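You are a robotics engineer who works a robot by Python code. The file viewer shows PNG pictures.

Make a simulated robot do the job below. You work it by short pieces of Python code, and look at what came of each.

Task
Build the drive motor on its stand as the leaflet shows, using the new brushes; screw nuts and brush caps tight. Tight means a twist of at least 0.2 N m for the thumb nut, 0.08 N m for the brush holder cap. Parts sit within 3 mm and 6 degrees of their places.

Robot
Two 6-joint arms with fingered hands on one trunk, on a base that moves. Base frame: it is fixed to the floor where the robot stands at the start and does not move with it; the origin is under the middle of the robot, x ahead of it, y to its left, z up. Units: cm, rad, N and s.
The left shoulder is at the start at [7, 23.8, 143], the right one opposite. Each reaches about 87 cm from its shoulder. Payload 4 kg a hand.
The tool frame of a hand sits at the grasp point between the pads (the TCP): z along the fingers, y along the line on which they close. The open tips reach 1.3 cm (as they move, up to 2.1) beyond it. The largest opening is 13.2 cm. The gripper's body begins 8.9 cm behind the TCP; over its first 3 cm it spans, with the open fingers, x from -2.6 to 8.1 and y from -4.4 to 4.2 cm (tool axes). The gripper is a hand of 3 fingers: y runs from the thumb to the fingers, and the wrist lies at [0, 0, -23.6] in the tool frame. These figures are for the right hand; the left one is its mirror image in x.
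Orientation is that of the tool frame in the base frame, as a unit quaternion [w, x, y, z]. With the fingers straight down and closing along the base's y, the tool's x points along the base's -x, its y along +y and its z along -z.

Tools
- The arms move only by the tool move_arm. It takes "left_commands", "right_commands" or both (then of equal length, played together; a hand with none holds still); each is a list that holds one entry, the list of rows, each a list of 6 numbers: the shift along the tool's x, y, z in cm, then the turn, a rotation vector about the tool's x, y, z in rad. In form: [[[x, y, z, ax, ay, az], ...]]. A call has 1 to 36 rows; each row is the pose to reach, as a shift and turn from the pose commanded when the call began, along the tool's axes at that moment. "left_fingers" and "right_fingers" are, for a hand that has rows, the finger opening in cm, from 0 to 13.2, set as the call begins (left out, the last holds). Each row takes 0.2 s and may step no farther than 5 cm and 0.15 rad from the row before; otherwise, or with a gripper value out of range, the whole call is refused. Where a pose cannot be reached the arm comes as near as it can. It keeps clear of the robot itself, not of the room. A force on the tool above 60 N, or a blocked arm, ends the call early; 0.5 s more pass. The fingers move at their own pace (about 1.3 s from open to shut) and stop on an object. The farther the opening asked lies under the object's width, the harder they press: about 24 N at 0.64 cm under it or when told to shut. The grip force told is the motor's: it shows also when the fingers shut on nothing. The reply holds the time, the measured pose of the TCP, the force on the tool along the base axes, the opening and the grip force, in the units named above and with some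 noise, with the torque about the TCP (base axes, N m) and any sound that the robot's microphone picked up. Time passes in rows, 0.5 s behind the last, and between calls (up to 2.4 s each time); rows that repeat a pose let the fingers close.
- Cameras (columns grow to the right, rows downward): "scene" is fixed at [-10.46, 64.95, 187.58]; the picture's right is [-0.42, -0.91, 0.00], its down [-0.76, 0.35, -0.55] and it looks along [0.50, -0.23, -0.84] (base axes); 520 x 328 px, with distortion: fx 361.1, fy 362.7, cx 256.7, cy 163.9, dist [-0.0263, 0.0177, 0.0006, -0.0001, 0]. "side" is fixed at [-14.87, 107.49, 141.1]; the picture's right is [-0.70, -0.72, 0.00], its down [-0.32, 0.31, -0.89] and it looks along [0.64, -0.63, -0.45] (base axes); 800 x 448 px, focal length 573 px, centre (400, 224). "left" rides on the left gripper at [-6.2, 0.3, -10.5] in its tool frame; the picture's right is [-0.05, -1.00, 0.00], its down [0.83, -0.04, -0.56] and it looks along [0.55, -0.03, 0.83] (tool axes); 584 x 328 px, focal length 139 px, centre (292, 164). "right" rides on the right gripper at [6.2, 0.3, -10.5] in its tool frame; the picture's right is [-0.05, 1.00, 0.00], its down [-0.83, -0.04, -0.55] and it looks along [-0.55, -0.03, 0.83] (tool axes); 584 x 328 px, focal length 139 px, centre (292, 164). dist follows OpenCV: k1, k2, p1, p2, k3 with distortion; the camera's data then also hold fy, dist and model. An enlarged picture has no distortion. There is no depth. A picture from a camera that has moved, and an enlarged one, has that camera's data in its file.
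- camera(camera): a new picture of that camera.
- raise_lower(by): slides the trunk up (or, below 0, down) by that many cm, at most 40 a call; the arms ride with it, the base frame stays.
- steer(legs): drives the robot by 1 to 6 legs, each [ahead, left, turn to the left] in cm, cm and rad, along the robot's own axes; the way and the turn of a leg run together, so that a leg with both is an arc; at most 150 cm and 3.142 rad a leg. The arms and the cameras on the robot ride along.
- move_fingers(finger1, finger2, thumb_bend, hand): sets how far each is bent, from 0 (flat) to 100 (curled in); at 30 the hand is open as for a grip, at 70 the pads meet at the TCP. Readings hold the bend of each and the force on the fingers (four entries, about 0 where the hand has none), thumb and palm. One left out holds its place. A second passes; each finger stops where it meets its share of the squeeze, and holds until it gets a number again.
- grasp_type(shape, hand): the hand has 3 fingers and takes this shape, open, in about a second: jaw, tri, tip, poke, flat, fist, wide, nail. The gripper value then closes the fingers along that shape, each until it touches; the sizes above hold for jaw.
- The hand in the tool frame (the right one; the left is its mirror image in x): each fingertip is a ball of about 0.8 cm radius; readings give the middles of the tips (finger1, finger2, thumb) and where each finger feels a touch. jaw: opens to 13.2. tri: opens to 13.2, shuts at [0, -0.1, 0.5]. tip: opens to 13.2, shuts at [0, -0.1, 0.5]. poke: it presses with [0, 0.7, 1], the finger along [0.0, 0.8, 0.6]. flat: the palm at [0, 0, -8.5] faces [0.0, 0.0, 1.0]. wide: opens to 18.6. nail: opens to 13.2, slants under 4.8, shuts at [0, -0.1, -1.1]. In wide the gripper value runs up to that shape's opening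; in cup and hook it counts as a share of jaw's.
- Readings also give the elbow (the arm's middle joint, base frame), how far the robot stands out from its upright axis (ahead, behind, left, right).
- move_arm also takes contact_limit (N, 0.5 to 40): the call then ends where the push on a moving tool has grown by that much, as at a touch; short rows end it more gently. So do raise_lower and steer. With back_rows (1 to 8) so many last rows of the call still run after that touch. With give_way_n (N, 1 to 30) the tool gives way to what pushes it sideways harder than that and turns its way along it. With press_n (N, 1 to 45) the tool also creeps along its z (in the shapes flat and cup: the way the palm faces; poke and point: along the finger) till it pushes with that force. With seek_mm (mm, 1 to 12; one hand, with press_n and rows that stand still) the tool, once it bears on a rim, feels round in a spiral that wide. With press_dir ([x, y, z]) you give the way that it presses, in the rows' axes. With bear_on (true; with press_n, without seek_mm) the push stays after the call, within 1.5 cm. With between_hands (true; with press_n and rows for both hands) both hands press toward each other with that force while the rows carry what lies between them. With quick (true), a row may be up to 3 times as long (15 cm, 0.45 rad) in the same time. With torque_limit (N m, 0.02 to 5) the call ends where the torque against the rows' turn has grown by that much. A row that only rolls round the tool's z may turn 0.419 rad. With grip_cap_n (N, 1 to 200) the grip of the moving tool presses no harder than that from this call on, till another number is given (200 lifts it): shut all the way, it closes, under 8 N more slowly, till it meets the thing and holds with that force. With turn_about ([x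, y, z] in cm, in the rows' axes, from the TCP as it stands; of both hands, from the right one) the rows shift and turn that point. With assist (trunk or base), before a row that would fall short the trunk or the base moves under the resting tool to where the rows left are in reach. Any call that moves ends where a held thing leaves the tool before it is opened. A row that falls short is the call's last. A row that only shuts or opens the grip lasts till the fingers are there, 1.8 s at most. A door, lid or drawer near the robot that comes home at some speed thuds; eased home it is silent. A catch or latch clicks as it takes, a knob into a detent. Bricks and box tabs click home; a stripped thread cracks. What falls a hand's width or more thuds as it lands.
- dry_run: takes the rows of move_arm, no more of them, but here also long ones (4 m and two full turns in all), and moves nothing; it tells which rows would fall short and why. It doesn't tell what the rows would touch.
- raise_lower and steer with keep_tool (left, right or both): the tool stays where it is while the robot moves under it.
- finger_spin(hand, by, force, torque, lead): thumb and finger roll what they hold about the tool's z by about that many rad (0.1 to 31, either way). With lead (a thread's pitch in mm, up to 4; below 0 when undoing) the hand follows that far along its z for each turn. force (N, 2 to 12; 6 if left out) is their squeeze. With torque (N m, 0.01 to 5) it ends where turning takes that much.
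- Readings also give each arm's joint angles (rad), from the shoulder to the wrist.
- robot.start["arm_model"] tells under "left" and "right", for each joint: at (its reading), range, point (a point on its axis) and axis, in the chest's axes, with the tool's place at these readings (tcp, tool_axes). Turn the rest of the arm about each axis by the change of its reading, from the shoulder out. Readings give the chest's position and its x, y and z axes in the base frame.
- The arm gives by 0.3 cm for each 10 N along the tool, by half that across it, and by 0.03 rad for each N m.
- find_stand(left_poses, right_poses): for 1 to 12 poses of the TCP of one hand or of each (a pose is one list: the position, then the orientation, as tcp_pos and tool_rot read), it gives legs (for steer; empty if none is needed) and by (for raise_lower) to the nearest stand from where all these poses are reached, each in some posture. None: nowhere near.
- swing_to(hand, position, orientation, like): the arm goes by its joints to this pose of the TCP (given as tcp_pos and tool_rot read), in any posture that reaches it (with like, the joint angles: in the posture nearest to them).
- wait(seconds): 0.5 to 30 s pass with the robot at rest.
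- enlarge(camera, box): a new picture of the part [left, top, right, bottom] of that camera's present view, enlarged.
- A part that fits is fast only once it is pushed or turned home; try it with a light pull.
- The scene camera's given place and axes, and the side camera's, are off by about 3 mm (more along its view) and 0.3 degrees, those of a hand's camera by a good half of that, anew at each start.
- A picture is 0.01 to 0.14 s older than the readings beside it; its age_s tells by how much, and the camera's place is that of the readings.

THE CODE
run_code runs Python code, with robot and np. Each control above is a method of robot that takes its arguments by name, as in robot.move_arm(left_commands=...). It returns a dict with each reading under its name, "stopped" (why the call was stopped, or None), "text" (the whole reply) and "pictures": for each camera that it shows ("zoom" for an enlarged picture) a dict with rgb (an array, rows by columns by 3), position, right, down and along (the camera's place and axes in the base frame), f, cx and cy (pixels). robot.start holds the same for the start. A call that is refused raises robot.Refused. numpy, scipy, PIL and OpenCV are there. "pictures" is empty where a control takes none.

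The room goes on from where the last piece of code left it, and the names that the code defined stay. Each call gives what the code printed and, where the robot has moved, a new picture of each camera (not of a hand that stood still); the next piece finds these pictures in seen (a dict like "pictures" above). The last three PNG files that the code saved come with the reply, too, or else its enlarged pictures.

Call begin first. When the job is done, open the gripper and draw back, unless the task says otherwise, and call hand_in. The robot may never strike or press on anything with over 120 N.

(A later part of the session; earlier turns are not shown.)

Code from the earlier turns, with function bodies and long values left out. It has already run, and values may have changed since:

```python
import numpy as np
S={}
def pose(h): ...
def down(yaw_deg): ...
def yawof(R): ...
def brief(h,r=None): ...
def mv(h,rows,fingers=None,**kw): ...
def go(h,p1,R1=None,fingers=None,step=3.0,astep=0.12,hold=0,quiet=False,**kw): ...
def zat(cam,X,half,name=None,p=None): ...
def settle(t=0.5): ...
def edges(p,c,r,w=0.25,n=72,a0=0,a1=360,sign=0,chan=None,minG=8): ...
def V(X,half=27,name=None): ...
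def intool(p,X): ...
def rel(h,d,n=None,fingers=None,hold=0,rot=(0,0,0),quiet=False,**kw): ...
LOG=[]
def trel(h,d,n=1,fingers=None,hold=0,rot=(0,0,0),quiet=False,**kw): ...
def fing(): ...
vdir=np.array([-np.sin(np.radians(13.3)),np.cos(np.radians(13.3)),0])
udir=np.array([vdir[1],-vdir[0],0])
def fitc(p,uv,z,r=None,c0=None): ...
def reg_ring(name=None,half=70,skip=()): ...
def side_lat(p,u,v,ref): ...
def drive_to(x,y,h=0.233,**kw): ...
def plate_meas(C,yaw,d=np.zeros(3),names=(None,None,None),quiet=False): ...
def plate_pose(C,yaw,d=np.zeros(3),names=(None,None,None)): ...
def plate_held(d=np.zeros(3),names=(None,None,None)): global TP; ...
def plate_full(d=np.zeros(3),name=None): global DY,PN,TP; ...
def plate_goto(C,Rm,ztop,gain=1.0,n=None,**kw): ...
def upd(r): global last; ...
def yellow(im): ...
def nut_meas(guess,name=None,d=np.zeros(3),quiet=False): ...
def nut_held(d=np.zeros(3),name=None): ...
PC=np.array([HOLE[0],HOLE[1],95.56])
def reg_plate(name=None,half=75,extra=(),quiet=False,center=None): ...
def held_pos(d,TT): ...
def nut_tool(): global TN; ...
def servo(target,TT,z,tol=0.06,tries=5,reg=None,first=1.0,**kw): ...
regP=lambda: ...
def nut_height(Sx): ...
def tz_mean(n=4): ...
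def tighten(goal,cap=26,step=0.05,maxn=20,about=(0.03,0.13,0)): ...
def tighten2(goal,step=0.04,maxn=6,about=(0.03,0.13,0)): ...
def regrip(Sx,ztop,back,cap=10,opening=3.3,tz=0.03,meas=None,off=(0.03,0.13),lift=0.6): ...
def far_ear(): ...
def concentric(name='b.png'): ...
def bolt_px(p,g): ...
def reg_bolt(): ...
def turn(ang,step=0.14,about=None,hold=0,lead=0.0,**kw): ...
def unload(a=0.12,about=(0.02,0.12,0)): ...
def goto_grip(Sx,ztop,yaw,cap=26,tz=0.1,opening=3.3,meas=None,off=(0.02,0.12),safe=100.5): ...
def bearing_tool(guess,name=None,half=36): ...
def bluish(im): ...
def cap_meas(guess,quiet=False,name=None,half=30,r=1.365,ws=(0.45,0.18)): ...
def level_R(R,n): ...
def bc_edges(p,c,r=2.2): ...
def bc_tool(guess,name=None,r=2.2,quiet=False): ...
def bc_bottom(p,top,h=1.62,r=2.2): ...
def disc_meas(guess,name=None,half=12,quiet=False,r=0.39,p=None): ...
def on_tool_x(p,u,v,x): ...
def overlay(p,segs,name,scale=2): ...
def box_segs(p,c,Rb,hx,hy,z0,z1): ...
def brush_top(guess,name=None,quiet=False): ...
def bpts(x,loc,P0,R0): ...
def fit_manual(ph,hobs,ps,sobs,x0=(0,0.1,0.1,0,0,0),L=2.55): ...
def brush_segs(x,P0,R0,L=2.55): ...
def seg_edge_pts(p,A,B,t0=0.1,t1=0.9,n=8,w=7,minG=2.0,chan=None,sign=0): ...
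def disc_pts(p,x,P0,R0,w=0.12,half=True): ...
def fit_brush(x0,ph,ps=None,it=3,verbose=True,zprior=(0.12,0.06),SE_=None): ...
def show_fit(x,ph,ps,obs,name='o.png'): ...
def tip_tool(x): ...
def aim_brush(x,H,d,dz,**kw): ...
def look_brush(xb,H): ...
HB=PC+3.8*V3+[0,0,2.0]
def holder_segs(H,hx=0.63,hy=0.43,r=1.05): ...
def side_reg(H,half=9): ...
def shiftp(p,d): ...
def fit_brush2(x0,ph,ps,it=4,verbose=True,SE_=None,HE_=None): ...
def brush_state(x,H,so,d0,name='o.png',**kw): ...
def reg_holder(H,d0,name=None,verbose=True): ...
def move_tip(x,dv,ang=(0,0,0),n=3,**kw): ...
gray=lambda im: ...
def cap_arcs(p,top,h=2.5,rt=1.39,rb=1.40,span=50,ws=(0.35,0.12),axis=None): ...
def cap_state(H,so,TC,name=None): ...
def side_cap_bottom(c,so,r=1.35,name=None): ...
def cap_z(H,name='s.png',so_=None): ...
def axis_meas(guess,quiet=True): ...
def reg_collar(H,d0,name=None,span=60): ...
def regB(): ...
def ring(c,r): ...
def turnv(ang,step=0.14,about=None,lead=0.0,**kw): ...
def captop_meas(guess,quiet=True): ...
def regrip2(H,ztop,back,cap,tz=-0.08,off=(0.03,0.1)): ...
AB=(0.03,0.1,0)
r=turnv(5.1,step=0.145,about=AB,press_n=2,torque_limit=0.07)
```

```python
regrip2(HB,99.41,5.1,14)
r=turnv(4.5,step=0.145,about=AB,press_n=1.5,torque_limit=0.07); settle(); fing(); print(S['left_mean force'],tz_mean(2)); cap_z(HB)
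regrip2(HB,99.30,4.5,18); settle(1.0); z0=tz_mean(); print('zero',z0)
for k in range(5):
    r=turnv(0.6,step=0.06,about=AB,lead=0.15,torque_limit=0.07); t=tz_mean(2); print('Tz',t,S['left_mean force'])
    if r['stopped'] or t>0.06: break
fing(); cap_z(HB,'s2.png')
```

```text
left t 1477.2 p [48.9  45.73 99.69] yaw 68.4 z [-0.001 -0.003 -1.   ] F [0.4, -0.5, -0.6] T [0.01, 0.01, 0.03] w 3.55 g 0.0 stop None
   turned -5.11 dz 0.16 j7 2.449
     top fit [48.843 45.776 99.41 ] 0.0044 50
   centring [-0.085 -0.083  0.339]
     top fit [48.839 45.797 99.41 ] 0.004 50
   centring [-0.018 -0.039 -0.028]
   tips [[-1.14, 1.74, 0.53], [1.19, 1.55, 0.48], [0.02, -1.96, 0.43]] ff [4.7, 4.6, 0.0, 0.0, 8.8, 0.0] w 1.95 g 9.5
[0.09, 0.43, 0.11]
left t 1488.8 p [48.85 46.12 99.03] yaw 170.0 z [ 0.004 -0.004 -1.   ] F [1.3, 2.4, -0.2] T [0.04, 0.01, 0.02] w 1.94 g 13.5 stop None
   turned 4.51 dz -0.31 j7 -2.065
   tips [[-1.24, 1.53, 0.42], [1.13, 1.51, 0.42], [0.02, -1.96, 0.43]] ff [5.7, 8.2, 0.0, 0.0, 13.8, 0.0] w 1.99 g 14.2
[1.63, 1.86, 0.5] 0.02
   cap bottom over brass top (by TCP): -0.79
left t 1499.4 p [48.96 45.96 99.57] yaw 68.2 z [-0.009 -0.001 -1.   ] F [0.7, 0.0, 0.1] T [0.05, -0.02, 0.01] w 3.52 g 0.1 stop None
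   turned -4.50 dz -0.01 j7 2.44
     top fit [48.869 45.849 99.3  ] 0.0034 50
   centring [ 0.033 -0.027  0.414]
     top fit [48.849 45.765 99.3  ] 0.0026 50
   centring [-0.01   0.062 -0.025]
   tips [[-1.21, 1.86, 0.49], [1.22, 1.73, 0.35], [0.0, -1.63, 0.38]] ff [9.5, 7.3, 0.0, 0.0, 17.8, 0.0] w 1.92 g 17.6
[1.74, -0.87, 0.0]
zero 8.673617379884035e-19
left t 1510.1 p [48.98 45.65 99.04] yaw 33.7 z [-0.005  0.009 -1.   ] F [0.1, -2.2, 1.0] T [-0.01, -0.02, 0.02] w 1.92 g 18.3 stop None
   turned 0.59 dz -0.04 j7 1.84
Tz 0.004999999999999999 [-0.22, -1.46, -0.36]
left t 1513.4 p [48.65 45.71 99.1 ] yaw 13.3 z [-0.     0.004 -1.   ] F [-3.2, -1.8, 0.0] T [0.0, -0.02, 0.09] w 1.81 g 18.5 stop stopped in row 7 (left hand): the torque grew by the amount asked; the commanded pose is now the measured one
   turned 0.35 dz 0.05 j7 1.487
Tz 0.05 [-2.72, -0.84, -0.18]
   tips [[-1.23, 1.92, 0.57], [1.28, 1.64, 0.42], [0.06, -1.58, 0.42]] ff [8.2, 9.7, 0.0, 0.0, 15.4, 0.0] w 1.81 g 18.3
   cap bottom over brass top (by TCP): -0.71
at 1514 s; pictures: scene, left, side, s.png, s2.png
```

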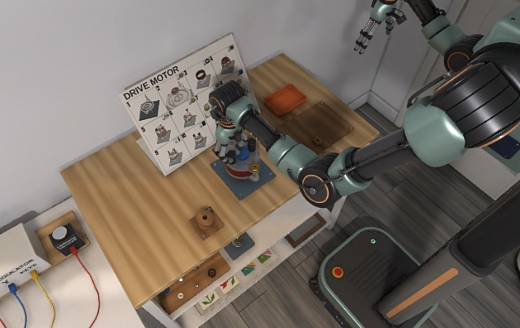

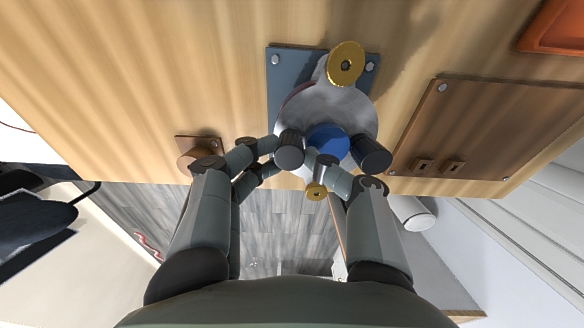

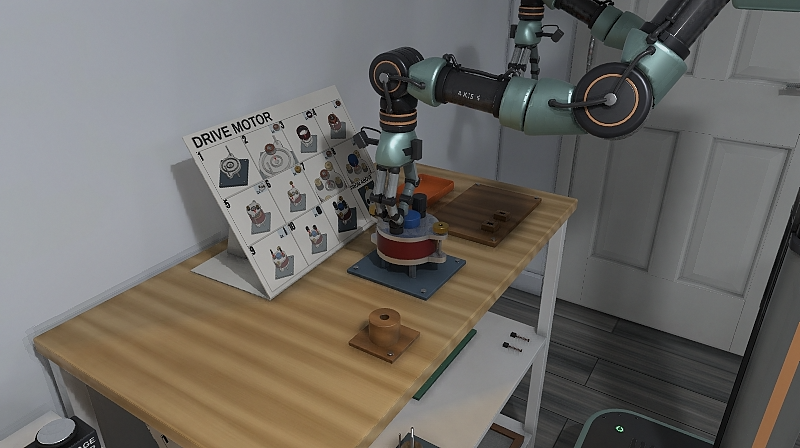

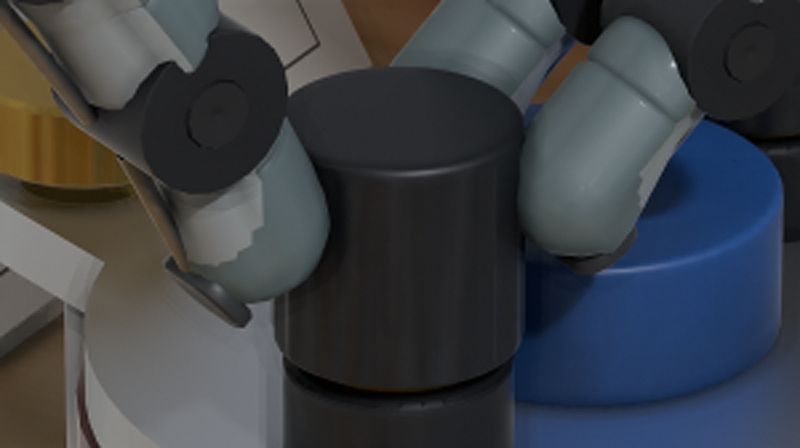

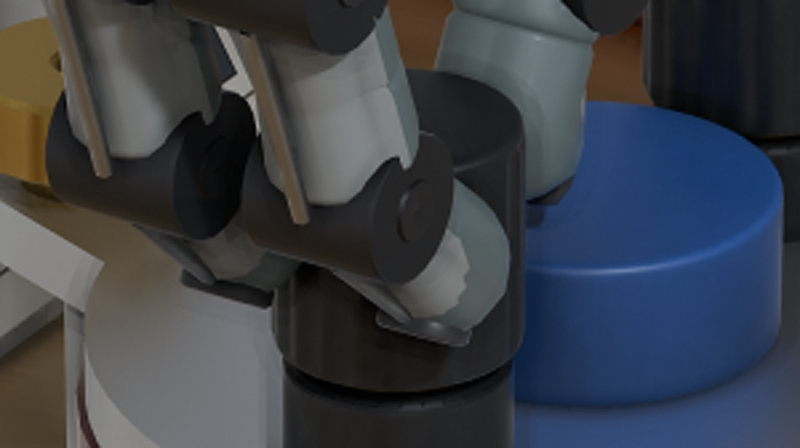

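```python
AB=(0.0,0.17,0)
t=tighten2(0.135,step=0.04,maxn=10,about=AB); m=tz_mean(6); print('mean',m)
if m<0.12:
    t=tighten2(0.14,step=0.04,maxn=3,about=AB); m=tz_mean(6); print('mean',m)
fing()
```

```text
0 j7 1.452 Tz 0.107 F [-2.47, 0.05, 0.26] [8.5, 10.3, 0.0, 0.1, 15.1, 0.0] None
1 j7 1.412 Tz 0.110 F [-2.42, 0.37, 0.47] [8.5, 10.4, 0.1, 0.0, 15.0, 0.1] None
2 j7 1.372 Tz 0.120 F [-0.92, 0.27, 0.46] [8.8, 9.8, 0.1, 0.0, 15.1, 0.1] None
3 j7 1.333 Tz 0.110 F [-2.23, 0.14, 0.4] [8.8, 10.5, 0.1, 0.1, 15.4, 0.0] None
4 j7 1.292 Tz 0.123 F [-3.57, -0.93, 0.48] [8.0, 10.7, 0.0, 0.1, 15.5, 0.1] None
5 j7 1.251 Tz 0.130 F [-3.17, -1.24, -0.04] [7.8, 10.4, 0.0, 0.1, 15.5, 0.0] None
6 j7 1.215 Tz 0.157 F [-2.84, -0.4, 0.76] [8.5, 10.9, 0.0, 0.0, 15.2, 0.0] None
held torque 0.15000000000000002 [[-0.85, 1.36, 0.51], [0.76, 1.24, 0.36], [-0.07, -0.98, 0.41]]
mean 0.15833333333333333
   tips [[-1.23, 1.92, 0.57], [1.28, 1.64, 0.42], [0.06, -1.58, 0.42]] ff [9.1, 10.8, 0.0, 0.1, 15.7, 0.0] w 1.84 g 18.1
at 1531 s; pictures: scene, left, side
```

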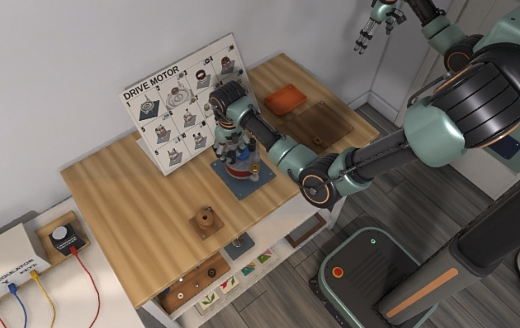

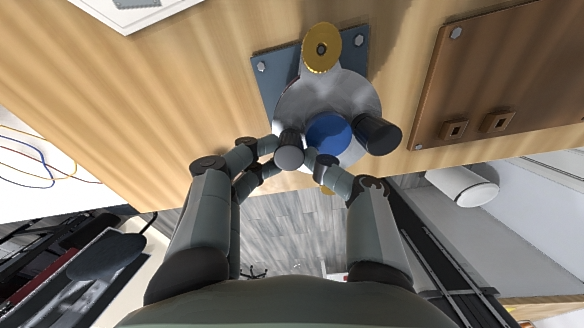

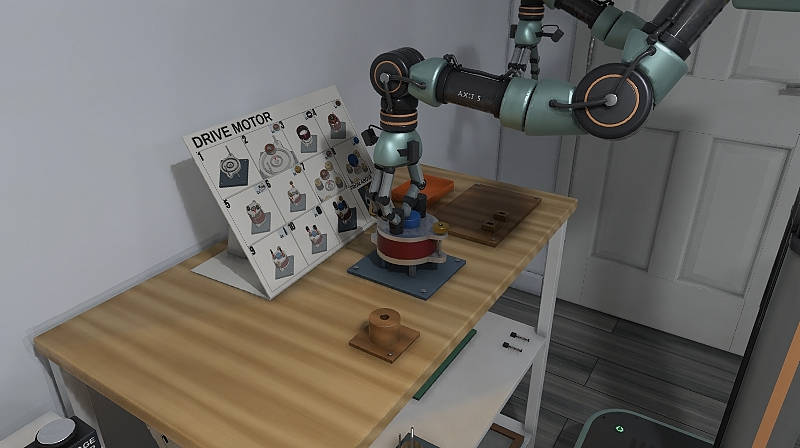

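```python
unload(0.06,about=AB)
trel('left',[0,0,0],1,fingers=3.5,hold=3); print('zero',tz_mean(4))
rel('left',[0,0,3.8],n=5); settle()
P,R=pose('left'); go('left',[PC[0]-0.1,PC[1],103.0],down(-76.7),fingers=9.0,step=1.5); settle()
z=zat('side',PC+[0,0,-1.5],45,'s.png'); z=zat('scene',PC+[0,0,0],22,'c.png'); p=V(PC+[0,0,1.5],62,'a.png')
d=reg_plate(); t,X,pp=bc_tool([49.7,42.25,97.1]); print('blue cap rel plate',X+d-PC)
print([ (l) for l in LOG if isinstance(l,str) and 'heard' in l][-10:] if isinstance(LOG,list) else type(LOG))
```

```text
unloaded -0.005
left t 1534.2 p [48.69 45.67 99.02] yaw 1.0 z [-0.002  0.002 -1.   ] F [0.3, 0.0, -0.1] T [-0.02, -0.02, -0.01] w 3.51 g 0.0 stop None
zero 0.0075
left t 1537.6 p [ 48.81  45.73 102.78] yaw 1.0 z [-0.002  0.002 -1.   ] F [-0.2, 0.4, 0.3] T [-0.02, 0.0, 0.0] w 3.51 g 0.0 stop None
left t 1540.9 p [ 49.66  42.19 103.08] yaw -76.9 z [-0.002  0.001 -1.   ] F [-0.2, 0.5, 0.9] T [0.04, -0.04, 0.0] w 8.71 g 0.1 stop None
  regPlate shift [ 0.057  0.032 -0.043] r 5.613 er 0.0058 86
bc at z [49.701 42.292 97.1  ] r 2.198 er 0.0057 110 tool [0.107 0.065 6.018] bysize [49.699 42.297 97.087] [0.113 0.065 6.031]
blue cap rel plate [-0.022  0.044  1.497]
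["time_s: 1100.3\nleft_tcp_pos: [49.6, 42.23, 98.23]\nleft_tool_rot: [0.002, 0.623, 0.782, 0.005]\nleft_force: [0.4, -0.1, 18.7]\nleft_mean force: [-0.5, 0.54, 16.95]\nleft_wrist_torque: [0.0, 0.03, -0.02]\nleft_width: 0.4\nleft_grip_force: 4.9\nleft_shape: jaw\nleft_bend: [72.0, 72.0, 72.0]\nleft_finger forces: [5.1, 7.5, 0.1, 0.1, 11.1, 0.0]\nleft_fingertips: [[-1.19, 0.49, 0.31], [1.13, 0.39, 0.42], [0.0, -0.55, 0.07]]\nleft_touch: [[-1.19, 0.24, 0.97], [1.04, 0.11, 0.92], [-0.03, -0.37, 0.88]]\nleft_joint angles: [0.29, -0.098, 0.0, 1.655, -0.101, -1.932, -0.016]\nleft_elbow: [19.42, 35.24, 113.32]\nright_tcp_pos: [64.3, 0.07, 103.12]\nright_tool_rot: [0.001, -0.116, 0.993, 0.001]\nright_force: [0.2, 0.1, 0.9]\nright_mean force: [0.11, 0.06, -0.13]\nright_wrist_torque: [0.0, 0.01, -0.01]\nright_width: 13.19\nright_grip_force: 0.3\nright_shape: jaw\nright_bend: [30.0, 30.0, 30.0]\nright_finger forces: [0.1, 0.0, 0.1, 0.1, 0.0, 0.0]\nright_fingertips: [[1.11, 7.35, 0.44], [-1.22, 7.38, 0.47], [0.1, -7.45, 0.35]]\nright_joint angles: [0.483, -0.002, 0.0, 1.534, -0.003, -2.014, -1.573]\nright_elbow: [35.1, -6.74, 115.98]\nleft joints allow a turn about the tool's z of: [2.967, -2.967]\ntrunk travel left (down, up): [-87.4, 6.6]\nrobot x, y, heading: [5.66, 10.87, 0.227]\nstands out: [58.3, 25.4, 29.6, 32.4]\nchest position: [6.05, 10.62, 142.86]\nchest axes: [[0.9734, 0.2292, -0.0008], [-0.2292, 0.9734, 0.0009], [0.0009, -0.0007, 1.0]]\nheard: snap"]
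at 1541 s; pictures: scene, left, side, s.png, c.png, a.png
```

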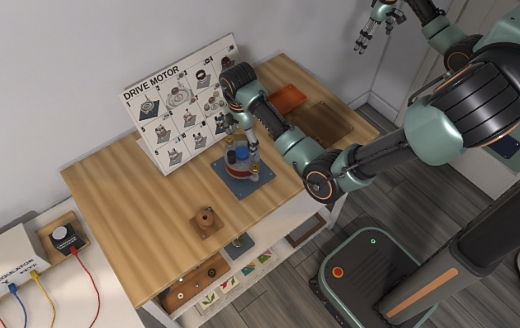

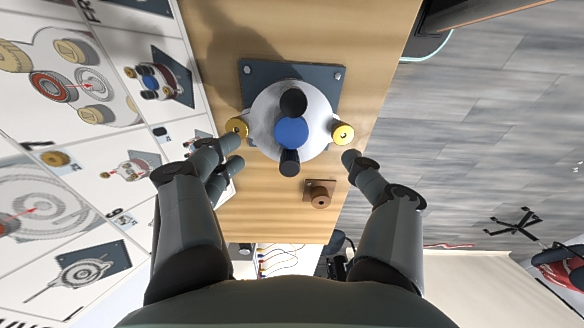

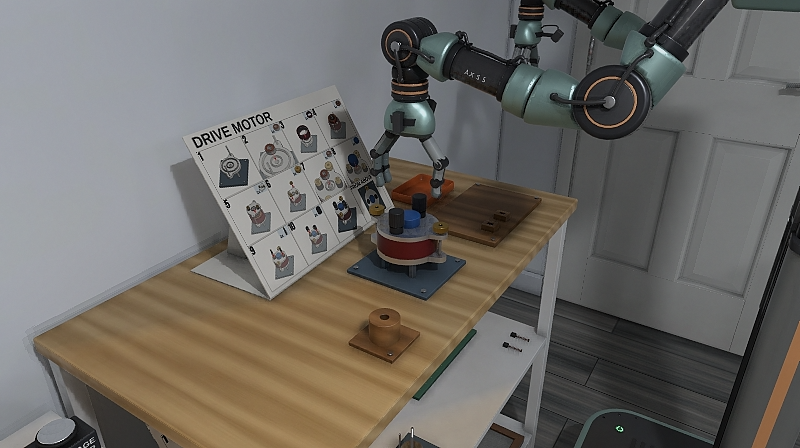

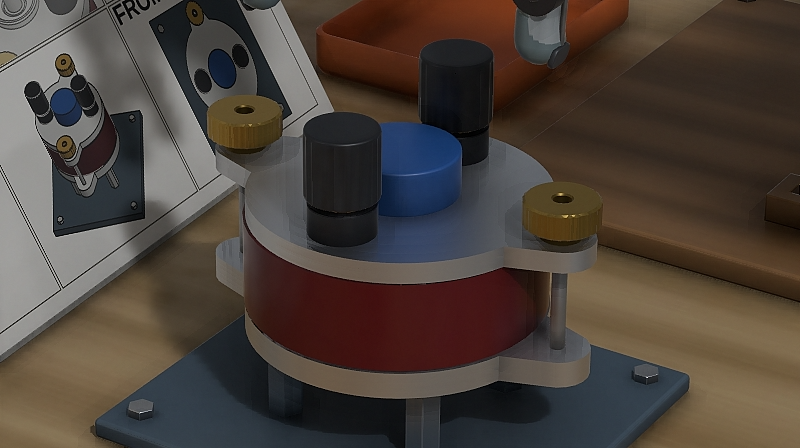

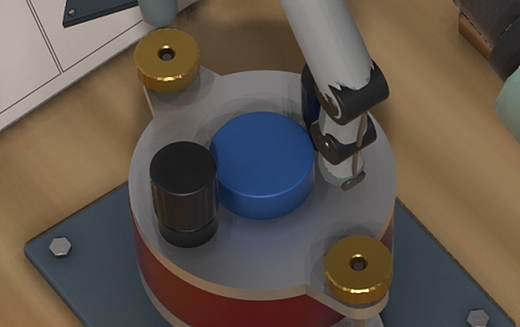

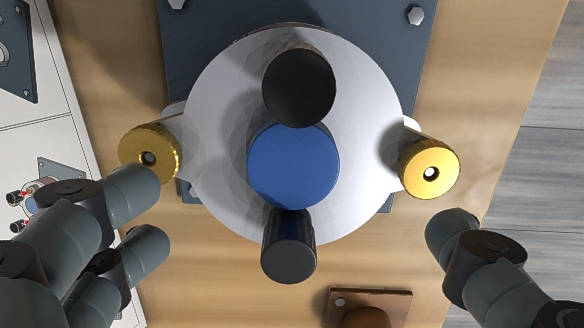

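```python
W=54*udir+44*vdir
go('left',[W[0],W[1],103.5],down(-166.7),step=2.0,fingers=9.0)
drive_to(0.0,0.0); trel('left',[0,0,0],1,fingers=13.2,hold=4); settle(2.0); brief('right')
z=zat('side',PC+[0,0,-1.5],45,'s.png'); z=zat('scene',PC+[0,0,0],40,'c.png')
```

```text
left t 1544.6 p [ 42.38  55.39 103.55] yaw -166.4 z [ 0.002 -0.002 -1.   ] F [-0.5, -0.4, 0.2] T [0.0, 0.02, 0.01] w 8.71 g 0.0 stop None
base [-0.2, 0.1, 0.235] None
left t 1548.0 p [ 35.57  59.02 103.57] yaw -166.4 z [ 0.  0. -1.] F [-1.2, 0.6, 0.1] T [-0.02, 0.0, 0.01] w 13.11 g 0.2 stop None
right t 1550.0 p [ 58.6  -10.39 108.92] yaw 13.4 z [-0.002 -0.002 -1.   ] F [-0.6, 0.1, -0.5] T [-0.02, 0.0, -0.01] w 13.19 g 0.1 stop None
at 1550 s; pictures: scene, right, left, side, s.png, c.png
```

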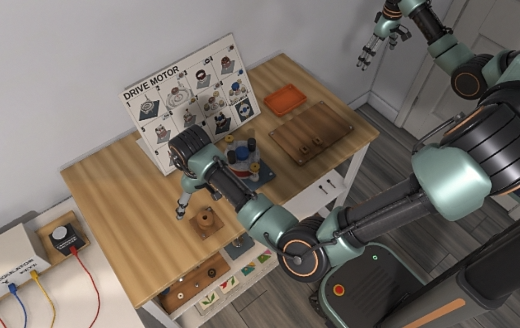

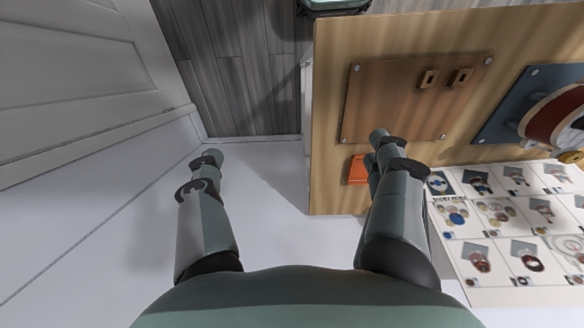

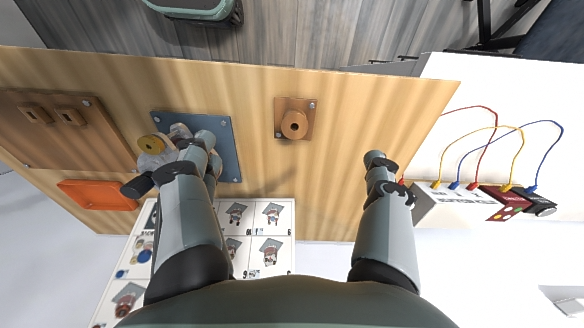

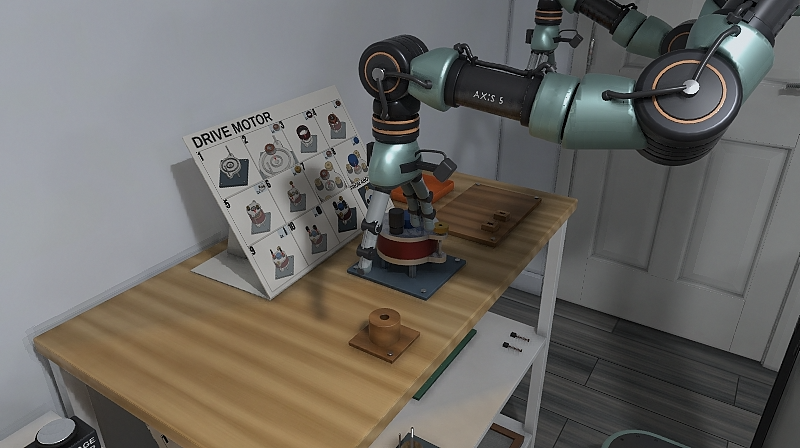

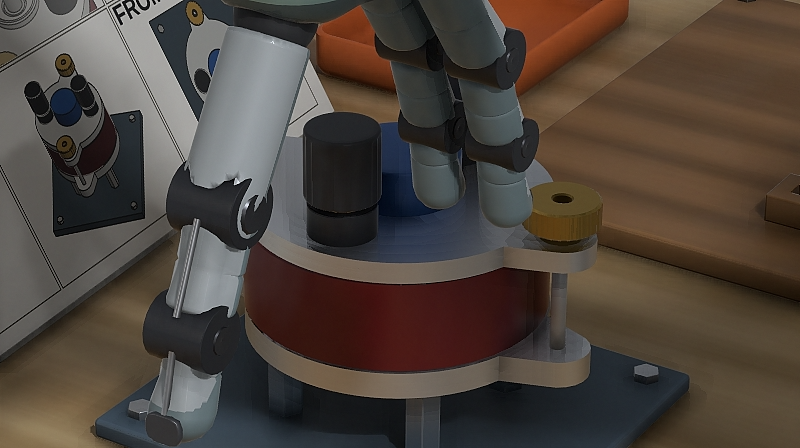

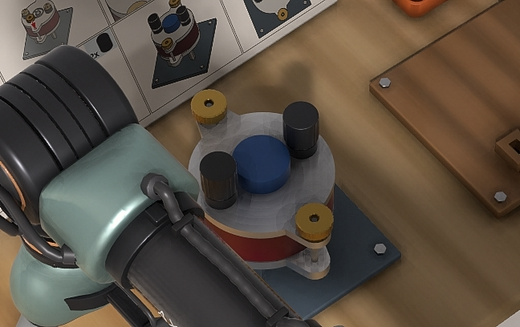

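Request:
hand_in()

```text
Handed in.
```

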